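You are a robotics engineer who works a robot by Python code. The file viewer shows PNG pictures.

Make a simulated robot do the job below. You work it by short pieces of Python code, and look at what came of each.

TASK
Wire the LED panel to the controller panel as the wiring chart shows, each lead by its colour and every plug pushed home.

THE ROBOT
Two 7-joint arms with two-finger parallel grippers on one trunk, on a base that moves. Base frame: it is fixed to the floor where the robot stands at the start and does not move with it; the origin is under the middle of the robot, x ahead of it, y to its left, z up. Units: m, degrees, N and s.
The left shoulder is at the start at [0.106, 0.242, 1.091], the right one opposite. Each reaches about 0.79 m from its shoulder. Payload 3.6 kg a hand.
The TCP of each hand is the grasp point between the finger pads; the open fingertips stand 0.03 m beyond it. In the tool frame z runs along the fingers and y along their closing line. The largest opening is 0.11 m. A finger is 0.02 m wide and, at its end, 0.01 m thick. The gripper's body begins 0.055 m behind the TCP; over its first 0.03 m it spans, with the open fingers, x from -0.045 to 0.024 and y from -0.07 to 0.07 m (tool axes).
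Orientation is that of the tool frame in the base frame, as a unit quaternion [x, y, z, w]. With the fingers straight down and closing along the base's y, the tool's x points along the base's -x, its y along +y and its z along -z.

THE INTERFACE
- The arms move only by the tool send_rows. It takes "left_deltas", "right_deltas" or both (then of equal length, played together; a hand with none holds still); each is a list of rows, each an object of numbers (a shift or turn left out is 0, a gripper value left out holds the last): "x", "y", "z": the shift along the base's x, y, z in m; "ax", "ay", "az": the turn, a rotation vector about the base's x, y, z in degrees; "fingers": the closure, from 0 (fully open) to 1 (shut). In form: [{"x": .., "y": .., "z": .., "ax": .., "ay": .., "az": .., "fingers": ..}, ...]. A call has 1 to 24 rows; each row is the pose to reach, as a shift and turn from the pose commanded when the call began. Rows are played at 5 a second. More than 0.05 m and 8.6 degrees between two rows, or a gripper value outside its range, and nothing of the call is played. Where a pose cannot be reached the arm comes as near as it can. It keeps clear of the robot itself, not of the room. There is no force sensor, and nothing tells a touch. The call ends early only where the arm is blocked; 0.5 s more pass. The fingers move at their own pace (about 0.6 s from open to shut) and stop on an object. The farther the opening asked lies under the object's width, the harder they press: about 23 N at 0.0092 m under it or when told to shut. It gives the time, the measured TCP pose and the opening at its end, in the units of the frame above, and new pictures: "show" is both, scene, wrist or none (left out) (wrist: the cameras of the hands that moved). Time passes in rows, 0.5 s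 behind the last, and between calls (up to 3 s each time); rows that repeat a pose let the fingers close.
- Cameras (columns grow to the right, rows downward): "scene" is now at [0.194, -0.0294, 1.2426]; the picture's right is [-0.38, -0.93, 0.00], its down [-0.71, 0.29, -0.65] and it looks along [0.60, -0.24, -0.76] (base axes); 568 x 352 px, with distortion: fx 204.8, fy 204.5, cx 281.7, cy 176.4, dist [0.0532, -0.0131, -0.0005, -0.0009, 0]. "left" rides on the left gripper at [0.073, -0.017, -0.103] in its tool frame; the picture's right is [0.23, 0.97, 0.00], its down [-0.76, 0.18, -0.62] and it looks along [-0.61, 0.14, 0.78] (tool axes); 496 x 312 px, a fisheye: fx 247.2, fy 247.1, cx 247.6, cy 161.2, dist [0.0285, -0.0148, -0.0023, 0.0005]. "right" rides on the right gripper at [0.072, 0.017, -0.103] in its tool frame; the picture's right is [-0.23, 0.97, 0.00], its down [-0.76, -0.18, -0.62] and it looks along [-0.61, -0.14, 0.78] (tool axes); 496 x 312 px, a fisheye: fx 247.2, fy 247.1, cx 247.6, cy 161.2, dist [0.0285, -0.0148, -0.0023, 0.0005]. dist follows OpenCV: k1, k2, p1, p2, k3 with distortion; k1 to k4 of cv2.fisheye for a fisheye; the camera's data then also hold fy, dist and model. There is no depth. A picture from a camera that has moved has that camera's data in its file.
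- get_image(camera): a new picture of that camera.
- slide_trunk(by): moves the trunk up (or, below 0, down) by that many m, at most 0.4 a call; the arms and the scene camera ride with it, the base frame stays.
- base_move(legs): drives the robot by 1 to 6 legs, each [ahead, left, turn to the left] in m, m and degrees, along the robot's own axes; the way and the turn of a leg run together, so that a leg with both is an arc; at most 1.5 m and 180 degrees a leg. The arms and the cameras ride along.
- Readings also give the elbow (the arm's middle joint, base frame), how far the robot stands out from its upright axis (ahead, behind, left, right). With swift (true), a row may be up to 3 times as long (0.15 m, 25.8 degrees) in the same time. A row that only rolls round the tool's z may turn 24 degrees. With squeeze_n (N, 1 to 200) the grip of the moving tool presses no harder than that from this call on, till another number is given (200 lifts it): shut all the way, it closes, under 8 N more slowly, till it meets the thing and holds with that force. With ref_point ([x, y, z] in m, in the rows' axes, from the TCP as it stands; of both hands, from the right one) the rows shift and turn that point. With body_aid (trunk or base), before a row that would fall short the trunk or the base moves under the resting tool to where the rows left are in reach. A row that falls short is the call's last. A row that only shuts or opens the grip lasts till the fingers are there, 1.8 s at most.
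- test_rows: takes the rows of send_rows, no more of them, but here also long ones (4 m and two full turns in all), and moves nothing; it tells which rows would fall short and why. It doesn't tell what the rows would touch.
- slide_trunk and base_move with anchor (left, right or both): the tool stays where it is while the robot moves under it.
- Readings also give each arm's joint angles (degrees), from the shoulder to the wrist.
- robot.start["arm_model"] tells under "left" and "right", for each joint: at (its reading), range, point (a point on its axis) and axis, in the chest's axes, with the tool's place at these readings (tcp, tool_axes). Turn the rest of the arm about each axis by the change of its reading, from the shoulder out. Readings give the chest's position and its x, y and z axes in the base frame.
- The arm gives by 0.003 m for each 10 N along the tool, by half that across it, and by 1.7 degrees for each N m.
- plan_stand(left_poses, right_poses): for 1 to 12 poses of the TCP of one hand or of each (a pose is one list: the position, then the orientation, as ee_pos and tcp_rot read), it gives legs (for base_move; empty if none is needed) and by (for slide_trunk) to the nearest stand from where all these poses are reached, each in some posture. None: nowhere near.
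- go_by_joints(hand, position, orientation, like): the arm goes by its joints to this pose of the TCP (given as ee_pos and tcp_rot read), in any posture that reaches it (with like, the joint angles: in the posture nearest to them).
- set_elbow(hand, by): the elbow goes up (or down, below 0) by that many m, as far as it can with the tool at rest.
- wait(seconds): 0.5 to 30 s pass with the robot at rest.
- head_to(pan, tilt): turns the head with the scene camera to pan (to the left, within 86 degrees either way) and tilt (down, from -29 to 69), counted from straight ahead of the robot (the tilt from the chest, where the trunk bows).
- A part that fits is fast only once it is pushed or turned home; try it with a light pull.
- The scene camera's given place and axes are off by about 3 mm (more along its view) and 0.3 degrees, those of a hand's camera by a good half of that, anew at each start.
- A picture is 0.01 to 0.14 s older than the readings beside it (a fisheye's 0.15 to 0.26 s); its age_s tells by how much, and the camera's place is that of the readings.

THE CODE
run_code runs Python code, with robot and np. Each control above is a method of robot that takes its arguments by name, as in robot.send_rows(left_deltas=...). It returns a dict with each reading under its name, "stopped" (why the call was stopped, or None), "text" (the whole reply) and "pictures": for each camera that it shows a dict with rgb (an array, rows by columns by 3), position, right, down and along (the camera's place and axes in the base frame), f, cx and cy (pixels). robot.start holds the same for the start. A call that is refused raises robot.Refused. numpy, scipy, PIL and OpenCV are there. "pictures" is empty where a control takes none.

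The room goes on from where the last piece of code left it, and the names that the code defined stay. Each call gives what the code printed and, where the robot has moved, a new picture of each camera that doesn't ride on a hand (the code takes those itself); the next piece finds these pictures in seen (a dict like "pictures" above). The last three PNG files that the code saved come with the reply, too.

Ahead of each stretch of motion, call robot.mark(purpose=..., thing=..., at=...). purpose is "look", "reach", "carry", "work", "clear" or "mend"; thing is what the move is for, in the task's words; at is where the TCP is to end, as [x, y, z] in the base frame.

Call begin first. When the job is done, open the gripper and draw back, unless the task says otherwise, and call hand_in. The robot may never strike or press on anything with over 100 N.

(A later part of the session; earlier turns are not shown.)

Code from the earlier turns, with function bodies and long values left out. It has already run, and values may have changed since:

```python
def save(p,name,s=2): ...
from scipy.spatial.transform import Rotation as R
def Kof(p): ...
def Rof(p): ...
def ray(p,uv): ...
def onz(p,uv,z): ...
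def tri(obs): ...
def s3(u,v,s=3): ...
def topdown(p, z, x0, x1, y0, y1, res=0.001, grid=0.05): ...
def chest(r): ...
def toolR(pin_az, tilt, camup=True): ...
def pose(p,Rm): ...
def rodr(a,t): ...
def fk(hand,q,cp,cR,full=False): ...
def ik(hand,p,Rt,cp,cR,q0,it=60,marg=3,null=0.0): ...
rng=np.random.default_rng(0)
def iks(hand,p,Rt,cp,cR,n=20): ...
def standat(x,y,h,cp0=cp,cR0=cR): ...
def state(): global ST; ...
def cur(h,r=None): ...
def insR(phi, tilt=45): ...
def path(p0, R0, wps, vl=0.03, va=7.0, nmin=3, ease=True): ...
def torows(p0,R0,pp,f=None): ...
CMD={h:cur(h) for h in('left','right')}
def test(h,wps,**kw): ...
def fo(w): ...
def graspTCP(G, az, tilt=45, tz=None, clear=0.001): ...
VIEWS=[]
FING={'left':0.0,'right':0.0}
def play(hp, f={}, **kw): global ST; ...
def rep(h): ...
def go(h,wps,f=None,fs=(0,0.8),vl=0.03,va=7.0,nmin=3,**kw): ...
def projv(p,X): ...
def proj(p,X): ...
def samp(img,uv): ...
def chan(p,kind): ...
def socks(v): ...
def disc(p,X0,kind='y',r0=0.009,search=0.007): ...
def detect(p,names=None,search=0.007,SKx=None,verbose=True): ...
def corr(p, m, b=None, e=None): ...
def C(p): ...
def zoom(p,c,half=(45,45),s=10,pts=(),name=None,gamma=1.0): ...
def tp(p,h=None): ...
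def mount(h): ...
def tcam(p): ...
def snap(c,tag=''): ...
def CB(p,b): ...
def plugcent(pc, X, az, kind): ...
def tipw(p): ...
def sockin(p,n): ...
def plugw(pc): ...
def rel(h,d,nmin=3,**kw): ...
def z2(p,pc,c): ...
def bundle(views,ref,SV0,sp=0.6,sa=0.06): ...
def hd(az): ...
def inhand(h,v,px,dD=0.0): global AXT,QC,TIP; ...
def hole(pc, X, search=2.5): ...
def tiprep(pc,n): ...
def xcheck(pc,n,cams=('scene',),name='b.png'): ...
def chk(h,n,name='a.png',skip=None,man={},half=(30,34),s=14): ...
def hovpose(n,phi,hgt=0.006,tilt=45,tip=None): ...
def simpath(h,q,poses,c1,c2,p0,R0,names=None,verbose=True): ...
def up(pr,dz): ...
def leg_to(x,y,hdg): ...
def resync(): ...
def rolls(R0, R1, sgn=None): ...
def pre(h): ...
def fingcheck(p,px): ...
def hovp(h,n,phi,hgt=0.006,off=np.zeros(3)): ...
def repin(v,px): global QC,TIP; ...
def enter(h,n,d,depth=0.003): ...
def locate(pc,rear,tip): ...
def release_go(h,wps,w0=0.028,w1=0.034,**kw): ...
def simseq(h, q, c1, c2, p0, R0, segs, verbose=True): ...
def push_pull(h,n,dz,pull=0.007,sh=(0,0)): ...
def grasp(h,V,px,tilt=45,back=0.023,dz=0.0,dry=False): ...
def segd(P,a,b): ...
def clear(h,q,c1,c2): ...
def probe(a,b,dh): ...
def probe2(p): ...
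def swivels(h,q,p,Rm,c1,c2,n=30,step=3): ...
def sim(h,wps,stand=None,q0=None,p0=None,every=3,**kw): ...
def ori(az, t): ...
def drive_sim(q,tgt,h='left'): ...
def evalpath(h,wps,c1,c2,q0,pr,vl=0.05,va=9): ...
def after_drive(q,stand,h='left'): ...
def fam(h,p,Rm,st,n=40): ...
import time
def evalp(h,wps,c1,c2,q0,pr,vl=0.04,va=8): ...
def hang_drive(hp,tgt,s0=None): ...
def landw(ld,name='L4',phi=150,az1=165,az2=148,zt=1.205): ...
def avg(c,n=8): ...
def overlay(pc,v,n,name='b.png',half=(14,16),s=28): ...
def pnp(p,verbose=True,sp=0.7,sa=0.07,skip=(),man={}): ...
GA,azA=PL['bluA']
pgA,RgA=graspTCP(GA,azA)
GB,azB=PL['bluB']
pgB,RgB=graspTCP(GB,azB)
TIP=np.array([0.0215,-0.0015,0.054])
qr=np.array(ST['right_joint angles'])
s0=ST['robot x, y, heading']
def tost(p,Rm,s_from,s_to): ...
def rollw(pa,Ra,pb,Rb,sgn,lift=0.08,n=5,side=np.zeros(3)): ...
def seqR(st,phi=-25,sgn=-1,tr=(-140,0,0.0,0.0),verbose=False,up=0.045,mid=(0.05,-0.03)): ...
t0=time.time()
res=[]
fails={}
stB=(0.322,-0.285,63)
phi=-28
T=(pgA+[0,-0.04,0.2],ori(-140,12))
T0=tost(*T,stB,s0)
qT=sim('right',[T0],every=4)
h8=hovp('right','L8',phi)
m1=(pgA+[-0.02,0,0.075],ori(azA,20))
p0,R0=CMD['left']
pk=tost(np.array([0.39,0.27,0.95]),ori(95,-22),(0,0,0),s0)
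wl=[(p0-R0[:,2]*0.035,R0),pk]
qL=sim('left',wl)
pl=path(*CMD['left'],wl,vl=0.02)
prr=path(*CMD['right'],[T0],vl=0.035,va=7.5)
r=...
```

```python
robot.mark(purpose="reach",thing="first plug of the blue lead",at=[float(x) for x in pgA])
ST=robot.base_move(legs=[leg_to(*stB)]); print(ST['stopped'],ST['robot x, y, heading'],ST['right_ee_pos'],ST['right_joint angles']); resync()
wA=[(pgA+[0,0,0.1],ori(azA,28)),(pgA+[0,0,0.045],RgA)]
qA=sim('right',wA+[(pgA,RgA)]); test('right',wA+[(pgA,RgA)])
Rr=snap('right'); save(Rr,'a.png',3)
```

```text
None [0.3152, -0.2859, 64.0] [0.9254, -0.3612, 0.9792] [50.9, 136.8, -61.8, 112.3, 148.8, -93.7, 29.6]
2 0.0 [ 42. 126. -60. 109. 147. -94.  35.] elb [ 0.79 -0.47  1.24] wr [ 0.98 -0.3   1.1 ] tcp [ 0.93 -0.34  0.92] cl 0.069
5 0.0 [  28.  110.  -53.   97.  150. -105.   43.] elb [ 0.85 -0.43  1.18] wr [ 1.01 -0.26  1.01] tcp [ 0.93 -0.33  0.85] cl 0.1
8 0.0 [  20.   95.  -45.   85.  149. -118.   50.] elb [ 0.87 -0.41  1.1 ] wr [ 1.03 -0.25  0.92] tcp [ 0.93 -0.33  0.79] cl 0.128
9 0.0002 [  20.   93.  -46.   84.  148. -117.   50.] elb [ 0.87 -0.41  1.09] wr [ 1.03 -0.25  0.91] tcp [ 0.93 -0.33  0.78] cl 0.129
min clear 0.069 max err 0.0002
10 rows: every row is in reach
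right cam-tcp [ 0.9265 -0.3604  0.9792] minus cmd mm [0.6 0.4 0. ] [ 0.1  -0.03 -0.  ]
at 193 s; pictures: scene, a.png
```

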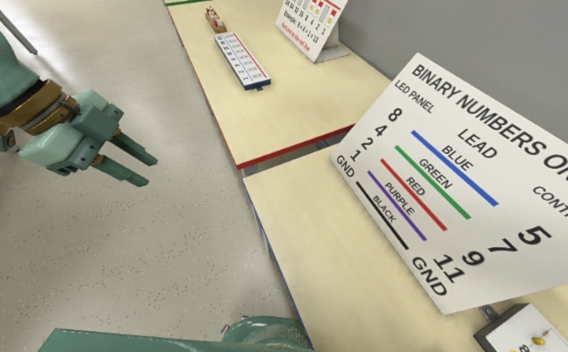

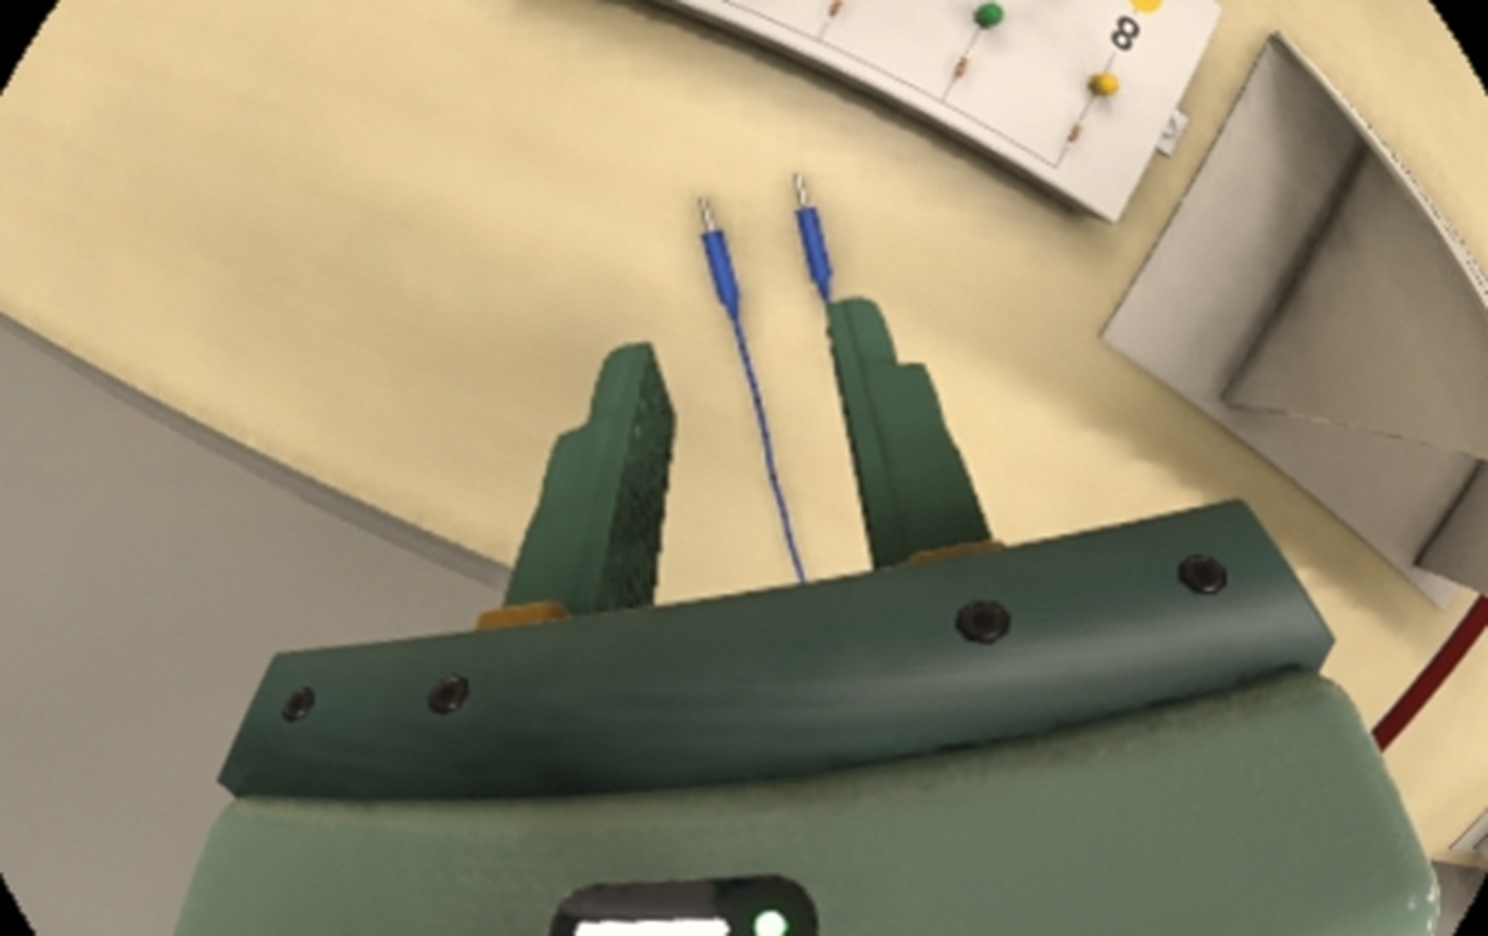

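```python
robot.mark(purpose="look",thing="blue lead and LED panel socket 8",at=[float(x) for x in CMD['right'][0]])
ST=robot.head_to(pan=-82,tilt=50)
S=snap('scene'); save(S,'a.png',3); pcS=pnp(S)
h8=hovp('right','L8',phi); h8h=hovp('right','L8',phi,-0.02); bk=(h8h[0]-h8[1][:,2]*0.04,h8[1]); m1=(pgA+[-0.02,0,0.075],ori(azA,20))
seq=wA+[(pgA,RgA),m1]+rollw(*m1,h8[0]+[0,0,0.05],h8[1],-1,0.04)+[h8,h8h]
def trows(h,seq):
    p0,R0=CMD[h]; rows=[]; prev=np.zeros(3)
    for p,Rm in seq:
        rv=R.from_matrix(Rm@R0.T).as_rotvec(); an=np.linalg.norm(rv); alt=rv*(1-2*np.pi/max(an,1e-9))
        if np.linalg.norm(alt-prev)<np.linalg.norm(rv-prev): rv=alt
        prev=rv; rv=np.degrees(rv); d=p-p0
        rows.append(dict(x=float(d[0]),y=float(d[1]),z=float(d[2]),ax=float(rv[0]),ay=float(rv[1]),az=float(rv[2])))
    print(robot.test_rows(**{h+'_deltas':rows})['text'])
trows('right',seq+[bk]+rollw(bk[0],bk[1],pgB+[0,0,0.1],ori(azB,25),1,0.04)+[(pgB+[0,0,0.045],RgB),(pgB,RgB)])
print(np.degrees(R.from_matrix(h8[1]@RgA.T).magnitude()))
```

```text
no sockets
every row is in reach
133.19255095973824
at 195 s; pictures: scene, a.png
```

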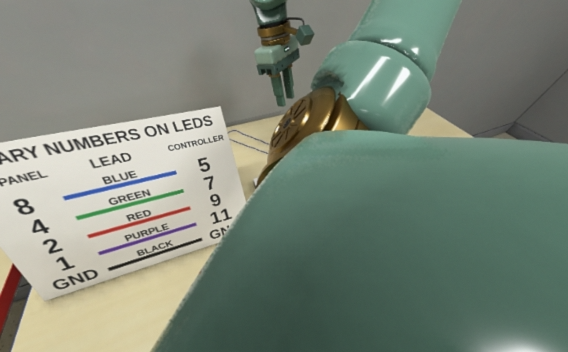

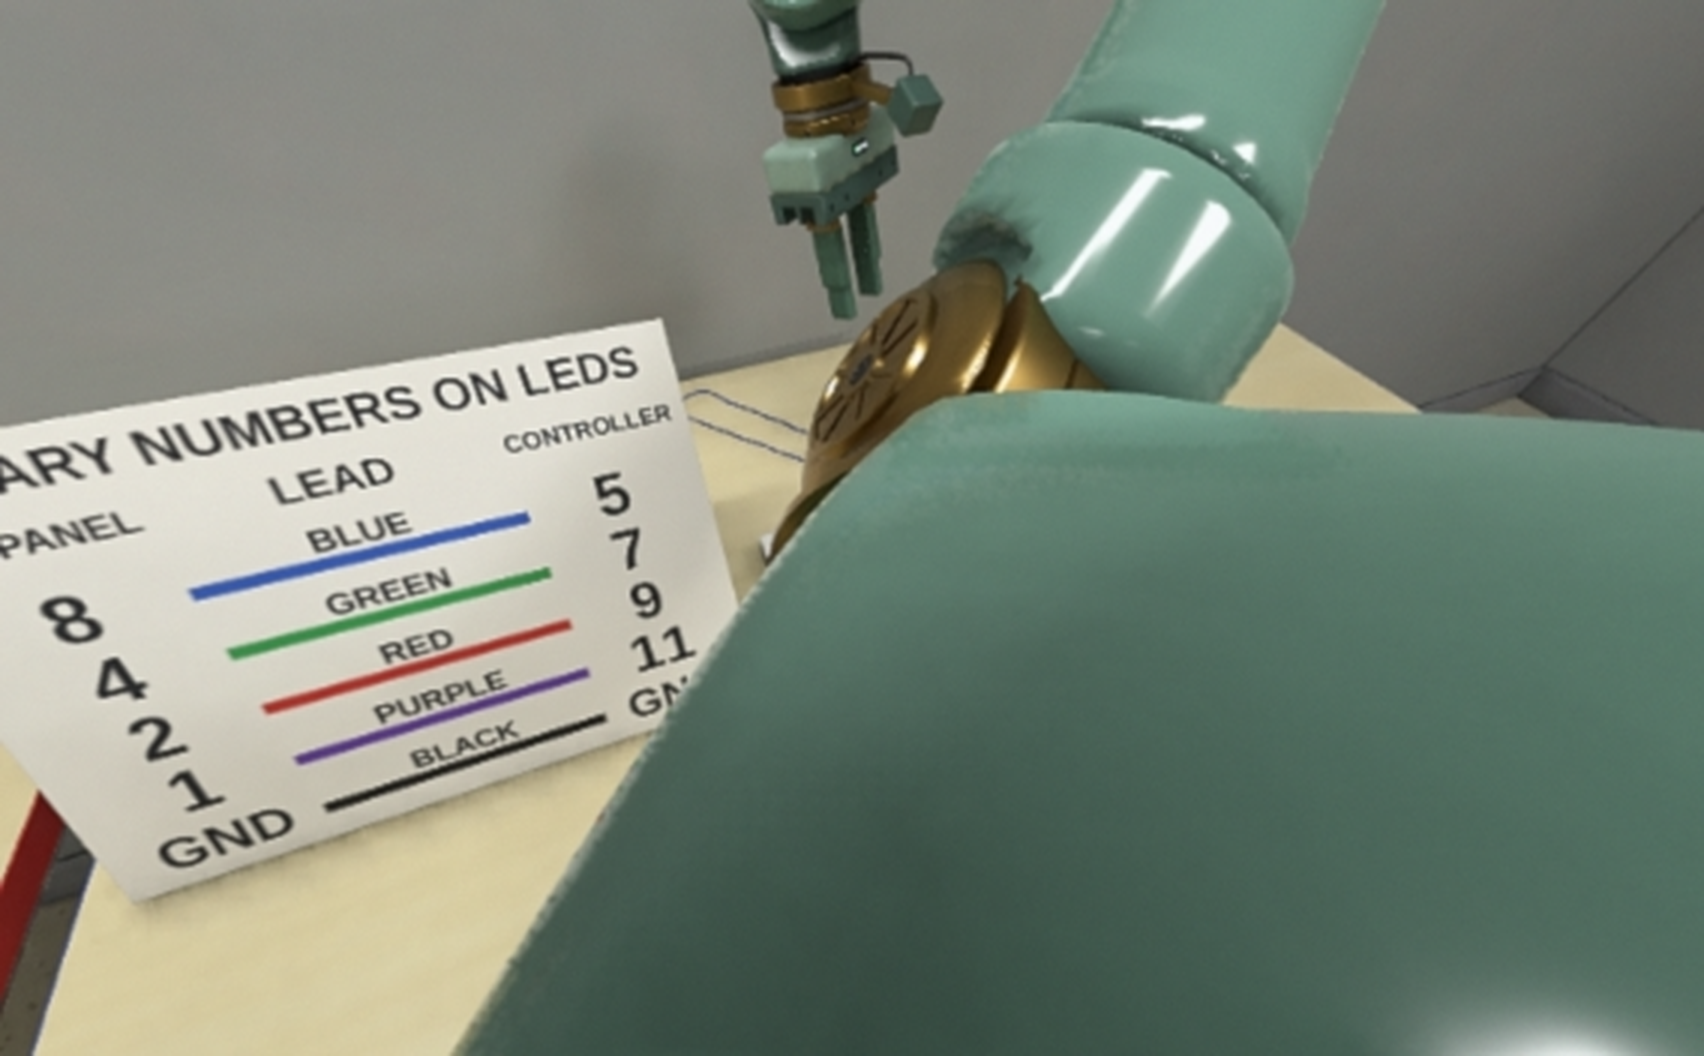

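```python
G_,az_=locate(C(Rr),s3(821,283),s3(797,174)); locate(C(Rr),s3(727,303),s3(703,198))
pg,Rg=graspTCP((G_+GA)/2,azA)
robot.mark(purpose="reach",thing="first plug of the blue lead",at=[float(x) for x in pg])
go('right',[(pg+[0,0,0.1],ori(azA,28)),(pg+[0,0,0.045],Rg)],vl=0.025,va=6)
V=pre('right')
```

```text
[[ 0.9287 -0.331   0.7555]
 [ 0.8902 -0.3655  0.7555]] 0.051669042639842046 -138.20273596657384 [ 0.9199 -0.3389  0.7555]
[[ 0.9584 -0.3645  0.7555]
 [ 0.92   -0.3972  0.7555]] 0.05046704447975515 -139.59330890112406 [ 0.9499 -0.3718  0.7555]
right t 197.4 pos [ 0.9284 -0.3326  0.8242] err mm [-1.1 -1.5 -0.1] rot err [ 0.29  0.05 -0.21] open 0.034 q [20.4, 100.1, -45.3, 88.2, 153.6, -119.0, 50.3] elbow [0.8681, -0.4151, 1.1283] chest [0.3553, -0.2071, 1.0974]
right cam-tcp [ 0.9297 -0.3321  0.8249] minus cmd mm [ 0.2 -1.   0.6] [ 0.3   0.05 -0.14]
at 197 s; pictures: scene, c.png, a.png
```

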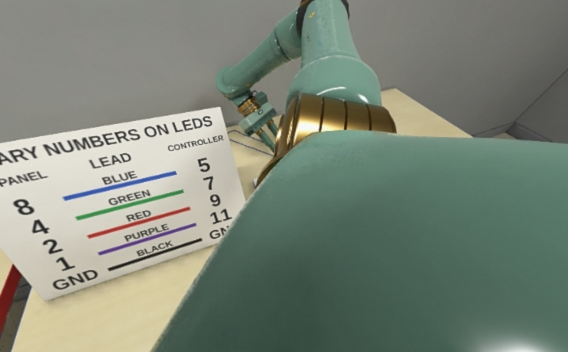

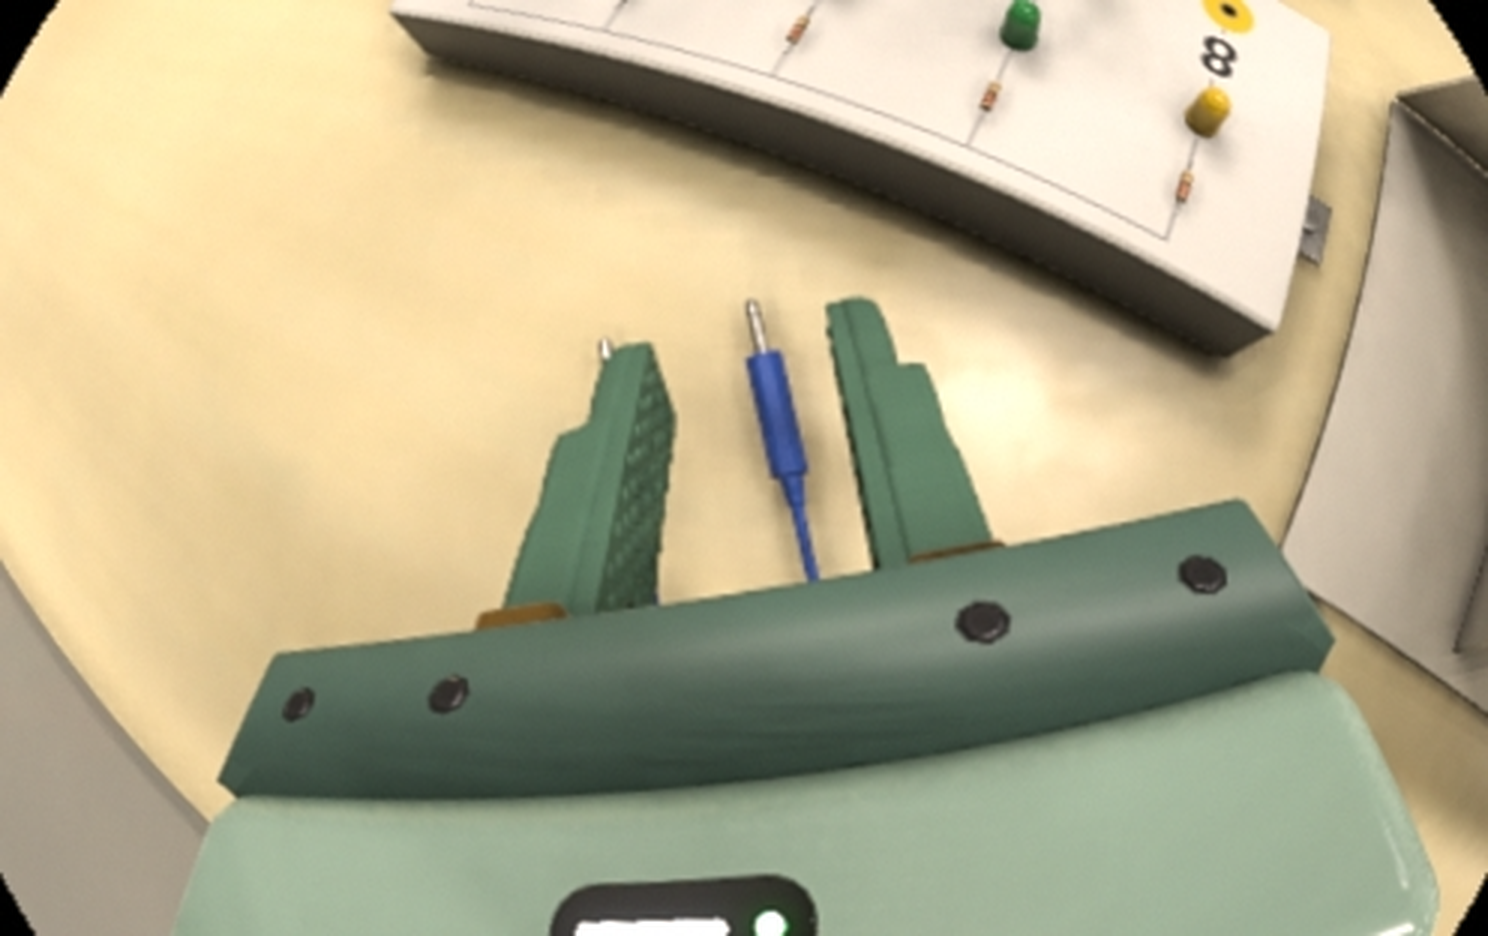

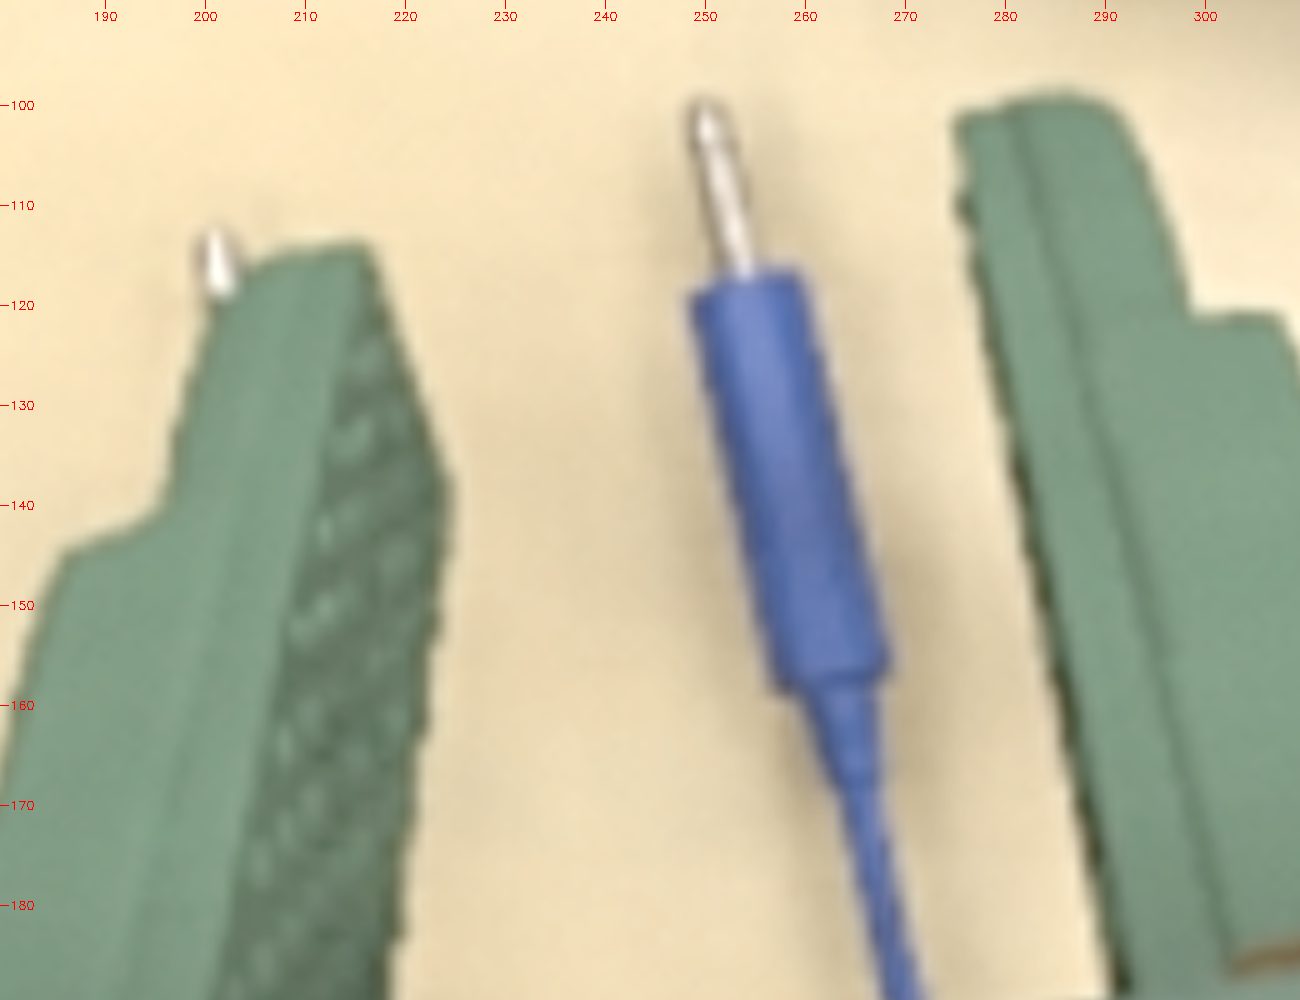

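```python
px=[(249.8,99.3),(254.0,118.3),(262.6,157.8)]
pg,Rg=grasp('right',V,px,dz=-0.0005,dry=True)
Vg=grasp('right',V,px,dz=-0.0005)
```

```text
[[ 0.8899 -0.3667  0.7555]
 [ 0.9025 -0.3552  0.7555]
 [ 0.9271 -0.3326  0.7555]] [0.0171 0.0334] az -137.4477470049209
pg [ 0.9297 -0.3293  0.7783] from [ 0.9295 -0.3311  0.8243]
[[ 0.8899 -0.3667  0.7555]
 [ 0.9025 -0.3552  0.7555]
 [ 0.9271 -0.3326  0.7555]] [0.0171 0.0334] az -137.4477470049209
pg [ 0.9297 -0.3293  0.7783] from [ 0.9295 -0.3311  0.8243]
right t 199.5 pos [ 0.9301 -0.3293  0.7781] err mm [ 0.4  0.  -0.2] rot err [ 0.08  0.19 -0.22] open 0.0094 q [19.6, 91.9, -43.8, 83.7, 146.6, -119.4, 50.1] elbow [0.8728, -0.4126, 1.0863] chest [0.3553, -0.2071, 1.0974]
right cam-tcp [ 0.9302 -0.329   0.7781] minus cmd mm [ 0.5  0.3 -0.2] [ 0.08  0.18 -0.15]
at 200 s; pictures: scene, a.png
```

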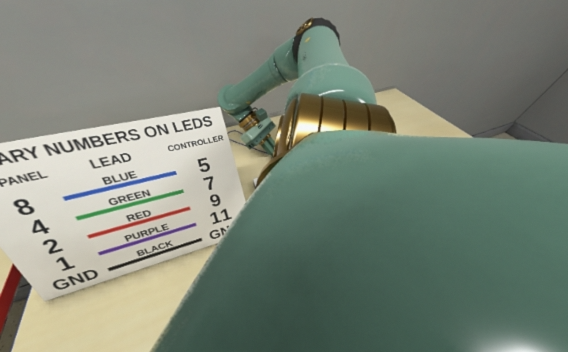

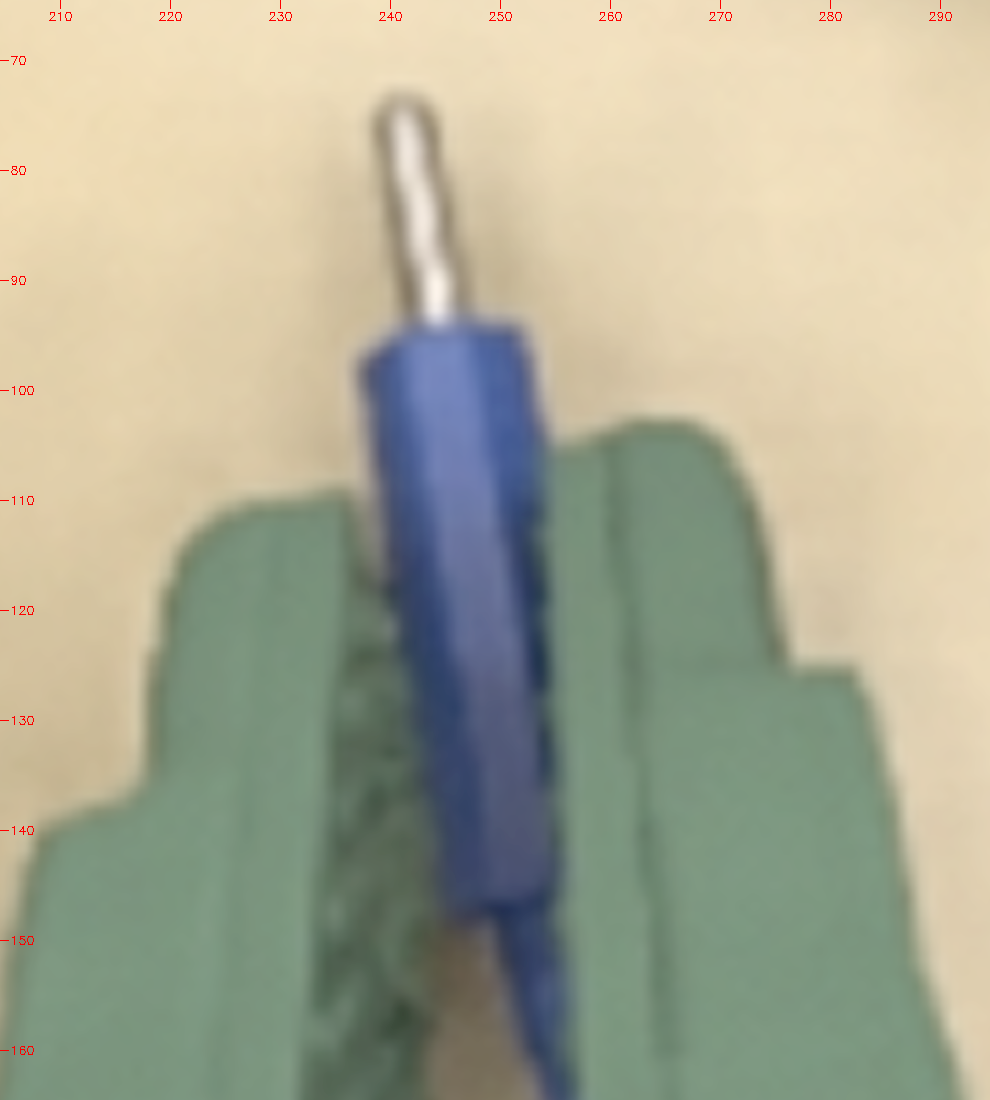

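```python
px=[(241.0,73.2),(244.6,96.2),(252.2,147.5)]
inhand('right',Vg,px,0.0)
pg,Rg=CMD['right']; phi=-28
h8=hovp('right','L8',phi,0.008); m1=(pg+[-0.015,0,0.075],ori(azA,22))
w8=[m1]+rollw(*m1,h8[0]+[0.004,0,0.045],h8[1],-1,0.035)+[h8]
q8=sim('right',w8,every=2,vl=0.025,va=7.5); test('right',w8,vl=0.025,va=7.5)
for p_,R_ in path(*CMD['right'],w8,vl=0.025,va=7.5)[::2]: print((p_+R_@TIP).round(3),[ (p_+R_@[xx,yy,-0.055]).round(2) for xx,yy in((0.024,0.07),(-0.045,0.07),(0.024,-0.07),(-0.045,-0.07))])
```

```text
tool [[ 0.0227  0.0005  0.0548]
 [ 0.0108  0.0002  0.0428]
 [-0.0131 -0.0005  0.0189]] len [0.0169 0.0339] axis [0.706  0.0189 0.708 ] z [0.7555 0.7555 0.7555]
1 0.0 [  20.  104.  -49.   94.  145. -102.   42.] elb [ 0.86 -0.42  1.15] wr [ 1.01 -0.25  0.96] tcp [ 0.93 -0.33  0.81] cl 0.114
3 0.0 [ 30. 120. -60. 109. 139. -79.  34.] elb [ 0.83 -0.44  1.22] wr [ 0.97 -0.28  1.03] tcp [ 0.91 -0.33  0.85] cl 0.079
5 0.0 [ 38. 122. -64. 112. 144. -81.  19.] elb [ 0.81 -0.46  1.23] wr [ 0.96 -0.29  1.05] tcp [ 0.9  -0.33  0.87] cl 0.061
7 0.0 [ 44. 124. -67. 115. 148. -84.   6.] elb [ 0.8  -0.48  1.23] wr [ 0.95 -0.3   1.06] tcp [ 0.88 -0.32  0.88] cl 0.054
9 0.0 [ 51. 126. -70. 117. 152. -87.  -7.] elb [ 0.78 -0.49  1.23] wr [ 0.94 -0.31  1.07] tcp [ 0.86 -0.32  0.9 ] cl 0.061
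11 0.0 [ 58. 127. -74. 120. 155. -89. -20.] elb [ 0.77 -0.51  1.22] wr [ 0.93 -0.32  1.07] tcp [ 0.84 -0.31  0.9 ] cl 0.073
13 0.0 [ 64. 128. -78. 122. 157. -90. -32.] elb [ 0.76 -0.53  1.21] wr [ 0.92 -0.33  1.07] tcp [ 0.83 -0.31  0.91] cl 0.068
15 0.0 [ 72. 129. -83. 124. 158. -91. -45.] elb [ 0.75 -0.54  1.19] wr [ 0.91 -0.34  1.06] tcp [ 0.81 -0.3   0.91] cl 0.066
17 0.0 [ 79. 131. -89. 126. 159. -91. -58.] elb [ 0.74 -0.55  1.17] wr [ 0.9  -0.34  1.05] tcp [ 0.79 -0.3   0.9 ] cl 0.062
19 0.0 [ 86. 133. -96. 129. 158. -91. -71.] elb [ 0.73 -0.57  1.15] wr [ 0.88 -0.35  1.04] tcp [ 0.77 -0.29  0.9 ] cl 0.042
21 0.0 [  92.  133. -104.  129.  155.  -90.  -81.] elb [ 0.72 -0.57  1.13] wr [ 0.88 -0.36  1.01] tcp [ 0.76 -0.29  0.88] cl 0.037
23 0.0003 [  95.  131. -111.  127.  150.  -85.  -84.] elb [ 0.73 -0.57  1.11] wr [ 0.87 -0.36  0.98] tcp [ 0.76 -0.29  0.85] cl 0.045
min clear 0.036 max err 0.0003
24 rows: every row is in reach
[ 0.889 -0.365  0.764] [array([ 0.9 , -0.26,  0.85]), array([ 0.93, -0.23,  0.8 ]), array([ 0.99, -0.37,  0.85]), array([ 1.03, -0.33,  0.8 ])]
[ 0.885 -0.36   0.799] [array([ 0.88, -0.27,  0.9 ]), array([ 0.92, -0.23,  0.86]), array([ 0.97, -0.38,  0.9 ]), array([ 1.02, -0.34,  0.86])]
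[ 0.876 -0.355  0.821] [array([ 0.86, -0.28,  0.93]), array([ 0.9 , -0.24,  0.9 ]), array([ 0.96, -0.38,  0.92]), array([ 1.  , -0.33,  0.89])]
[ 0.858 -0.35   0.834] [array([ 0.84, -0.3 ,  0.95]), array([ 0.87, -0.24,  0.93]), array([ 0.95, -0.37,  0.92]), array([ 0.99, -0.31,  0.9 ])]
[ 0.842 -0.344  0.846] [array([ 0.82, -0.32,  0.97]), array([ 0.84, -0.25,  0.96]), array([ 0.95, -0.36,  0.92]), array([ 0.97, -0.29,  0.91])]
[ 0.826 -0.338  0.854] [array([ 0.81, -0.33,  0.98]), array([ 0.82, -0.26,  0.98]), array([ 0.94, -0.34,  0.92]), array([ 0.94, -0.27,  0.92])]
[ 0.81  -0.329  0.857] [array([ 0.8 , -0.35,  0.98]), array([ 0.8 , -0.28,  0.99]), array([ 0.92, -0.33,  0.92]), array([ 0.92, -0.26,  0.93])]
[ 0.793 -0.32   0.856] [array([ 0.8 , -0.36,  0.98]), array([ 0.78, -0.3 ,  1.  ]), array([ 0.91, -0.31,  0.92]), array([ 0.89, -0.24,  0.94])]
[ 0.777 -0.309  0.85 ] [array([ 0.79, -0.37,  0.96]), array([ 0.76, -0.32,  1.  ]), array([ 0.89, -0.29,  0.91]), array([ 0.86, -0.24,  0.95])]
[ 0.758 -0.296  0.845] [array([ 0.78, -0.38,  0.94]), array([ 0.74, -0.34,  0.98]), array([ 0.87, -0.27,  0.91]), array([ 0.83, -0.23,  0.96])]
[ 0.741 -0.284  0.837] [array([ 0.78, -0.38,  0.92]), array([ 0.73, -0.36,  0.96]), array([ 0.84, -0.26,  0.91]), array([ 0.8 , -0.23,  0.96])]
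[ 0.736 -0.283  0.802] [array([ 0.77, -0.38,  0.88]), array([ 0.73, -0.36,  0.93]), array([ 0.84, -0.26,  0.88]), array([ 0.8 , -0.23,  0.93])]
at 200 s; pictures: scene
```

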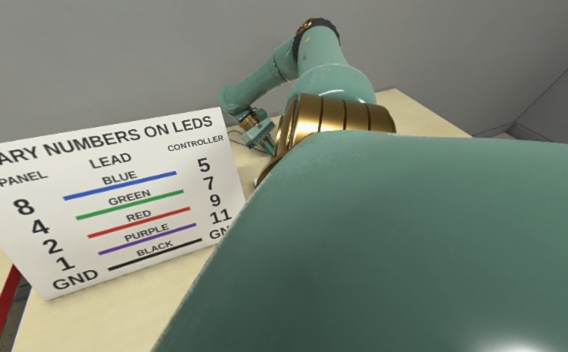

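```python
Sn=snap('scene'); So=[x for x in VIEWS if x['cam']=='scene' and abs(x['st']['t']-154)<0.6][0]
print(tri([(C(Sn),s3(661,319)),(C(So),s3(525,105))]))
print(onz(C(So),[s3(594,479)],0.752), onz(C(V),[s3(1393,97)],0.752), onz(C(Rr),[s3(1274,33)],0.752))
```

```text
(array([ 0.8377, -0.2005,  1.0143]), [array([0. , 0.2]), array([ 0. , -0.1])])
[ 0.6904 -0.2024  0.752 ] [ 0.6886 -0.2049  0.752 ] [ 0.688  -0.2023  0.752 ]
at 200 s; pictures: none, as the robot has not moved
```

```python
phi=-30; h8=hovp('right','L8',phi,0.008)
w8=[m1]+rollw(*m1,h8[0]+[0.004,-0.003,0.045],h8[1],-1,0.035,side=np.array([0,-0.008,0]))+[h8]
r=test('right',w8,vl=0.025,va=7.6)
if 'every row' in r['text']:
    robot.mark(purpose="carry",thing="blue plug to LED panel socket 8",at=[float(x) for x in h8[0]])
    go('right',w8,vl=0.025,va=7.6)
    v,pc,d=chk('right','L8',skip=()); save(v,'b.png',3)
```

```text
24 rows: every row is in reach
right t 204.8 pos [ 0.7564 -0.2939  0.8459] err mm [ 0.6 -0.3  0.7] rot err [-0.06  0.18  0.06] open 0.0095 q [97.3, 132.7, -112.1, 127.5, 149.6, -86.6, -81.6] elbow [0.7215, -0.5753, 1.1034] chest [0.357, -0.2061, 1.0963]
right cam-tcp [ 0.7568 -0.2939  0.8454] minus cmd mm [ 1.  -0.3  0.3] [-0.17  0.25  0.11]
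pnp [-1.62 -0.05 -0.31  0.02 -0.05 -0.  ] sd [0.15 0.26 0.24] C3(0.0,0.0) C6(-0.1,0.1) C10(0.1,0.1) L8(0.1,0.2) C3h(-0.2,-0.3) C6h(-0.1,-0.4) C10h(-0.0,-0.5) L8h(-0.0,-0.5)
tip-sock [-0.8  -0.52  7.95] depth 0.35 lat 0.89 axis [-0.014 -0.018 -1.   ]
at 205 s; pictures: scene, a.png, b.png
```

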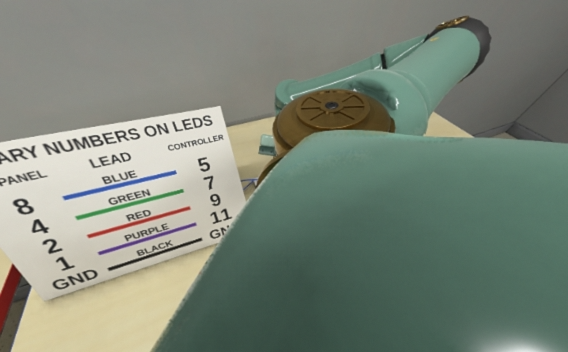

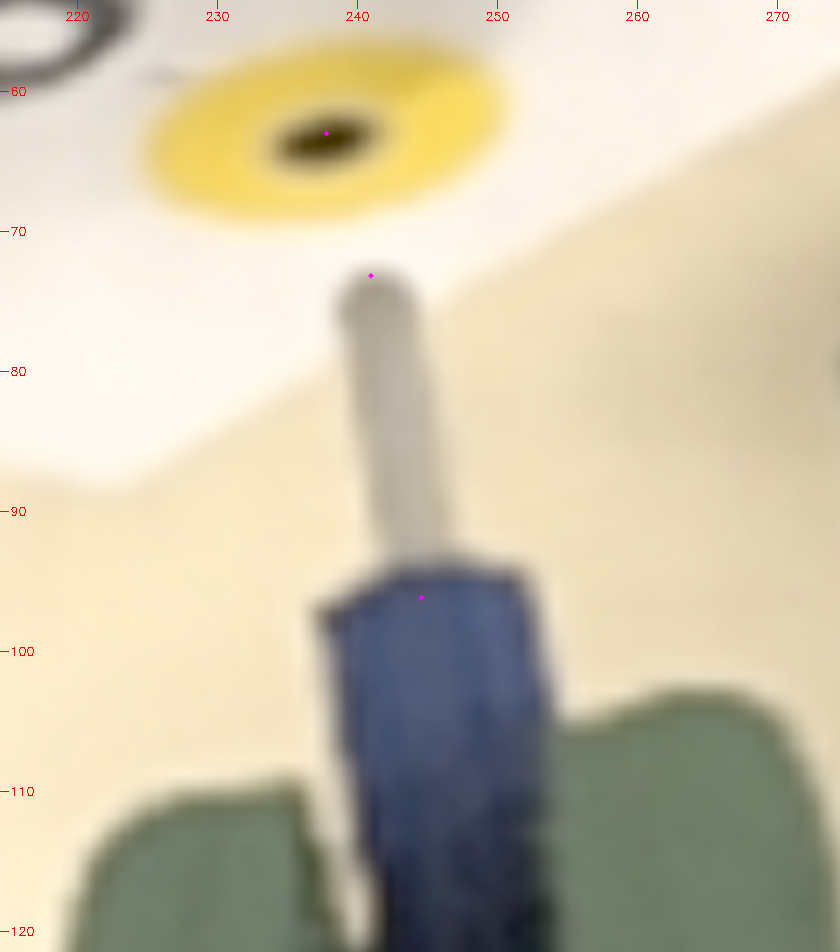

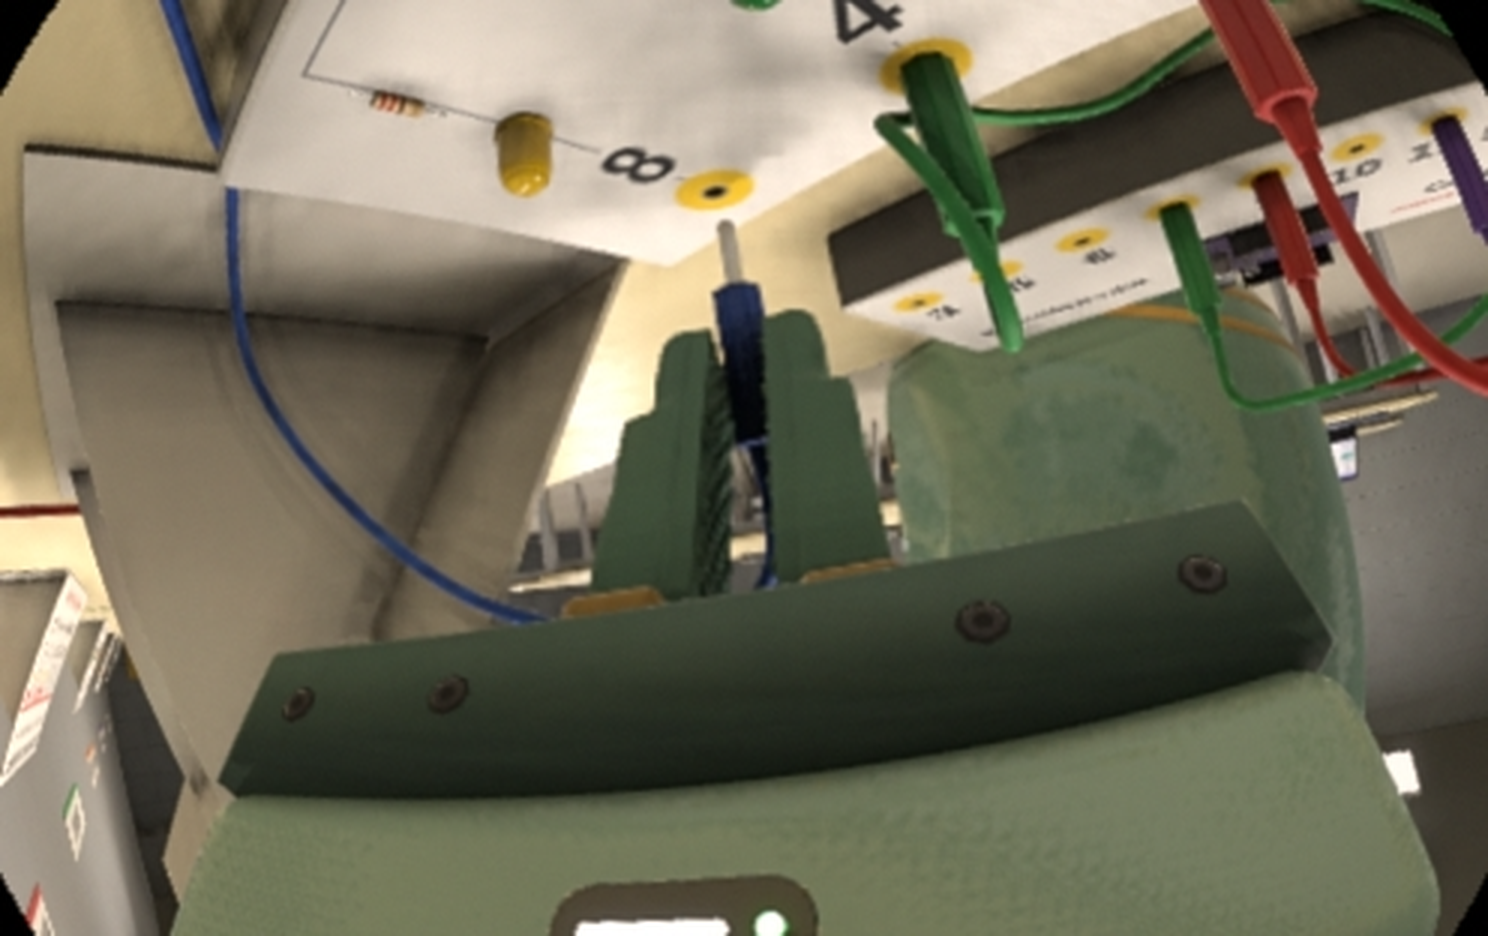

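```python
repin(v,[(241.15,73.2),(244.8,96.2),(252.2,147.5)]); d=tiprep(pc,'L8')
v,pc,d=enter('right','L8',d,0.004)
```

```text
tip-sock [-0.87 -0.59  7.97] depth 0.36 lat 0.99 axis [-0.015 -0.02  -1.   ]
right t 206.0 pos [ 0.7562 -0.2937  0.8344] err mm [-0.4 -0.7  1.2] rot err [-0.24  0.34  0.16] open 0.0095 q [99.5, 131.8, -115.4, 126.3, 147.5, -85.9, -81.9] elbow [0.7234, -0.5729, 1.0956] chest [0.3573, -0.206, 1.0978]
right cam-tcp [ 0.7563 -0.2923  0.8331] minus cmd mm [-0.4  0.7 -0.1] [-0.23  0.28  0.11]
pnp [ 0.04 -0.57  1.59  0.02  0.04  0.03] sd [0.39 0.31 0.36] C6(0.0,0.4) C3h(-0.1,-0.0) C6h(0.1,-0.2) C10h(-0.0,-0.2)
tip-sock [ 0.1   0.38 -2.35] depth 0.14 lat -0.36 axis [-0.017 -0.021 -1.   ]
at 206 s; pictures: scene, a.png
```

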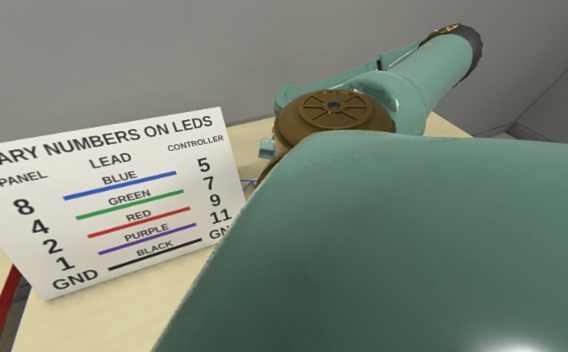

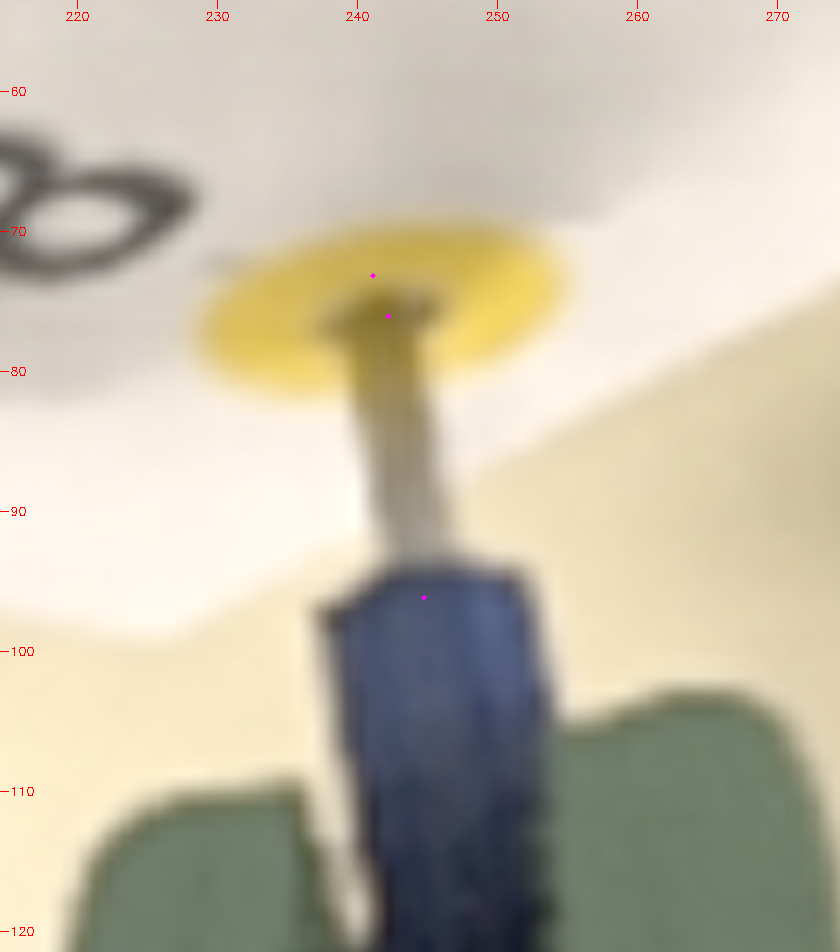

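```python
vb=push_pull('right','L8',0.019,pull=0.0067)
save(vb,'b.png',3)
```

```text
right t 207.4 pos [ 0.7559 -0.2943  0.8195] err mm [-0.7 -1.3  5.3] rot err [0.22 0.64 0.11] open 0.0095 q [100.9, 130.6, -118.9, 124.4, 146.4, -84.3, -84.3] elbow [0.7287, -0.5729, 1.0877] chest [0.354, -0.2068, 1.0977]
right cam-tcp [ 0.7565 -0.2941  0.8199] minus cmd mm [-0.1 -1.1  5.7] [0.2  0.68 0.17]
pnp [-0.15  0.95 -0.47  0.01 -0.02 -0.01] sd [0.43 0.31 0.31] C6(-0.1,0.4) C3h(0.4,-0.3) C6h(-0.1,-0.1) C10h(0.1,-0.1)
tip-sock [ -0.08   0.57 -17.48] depth 0.4 lat -0.42 axis [-0.023 -0.014 -1.   ]
right t 208.2 pos [ 0.7555 -0.2942  0.8197] err mm [-1.1 -1.2 -1.2] rot err [0.01 0.27 0.17] open 0.0095 q [100.5, 131.0, -118.5, 125.1, 145.7, -83.9, -84.0] elbow [0.7274, -0.5742, 1.0884] chest [0.3543, -0.2063, 1.0973]
right cam-tcp [ 0.7567 -0.2928  0.8212] minus cmd mm [0.1 0.2 0.3] [0.01 0.14 0.13]
pnp [-0.16 -0.38 -0.8   0.02 -0.02  0.06] sd [0.38 0.35 0.31] C3(0.2,0.0) C6(-0.3,0.4) C3h(0.0,-0.3) C6h(-0.1,-0.2) C10h(0.2,-0.2)
tip-sock [  0.58   0.25 -16.72] depth -0.32 lat -0.54 axis [-0.014 -0.017 -1.   ]
rise in the pull, mm 0.75
at 208 s; pictures: scene, a.png, b.png
```

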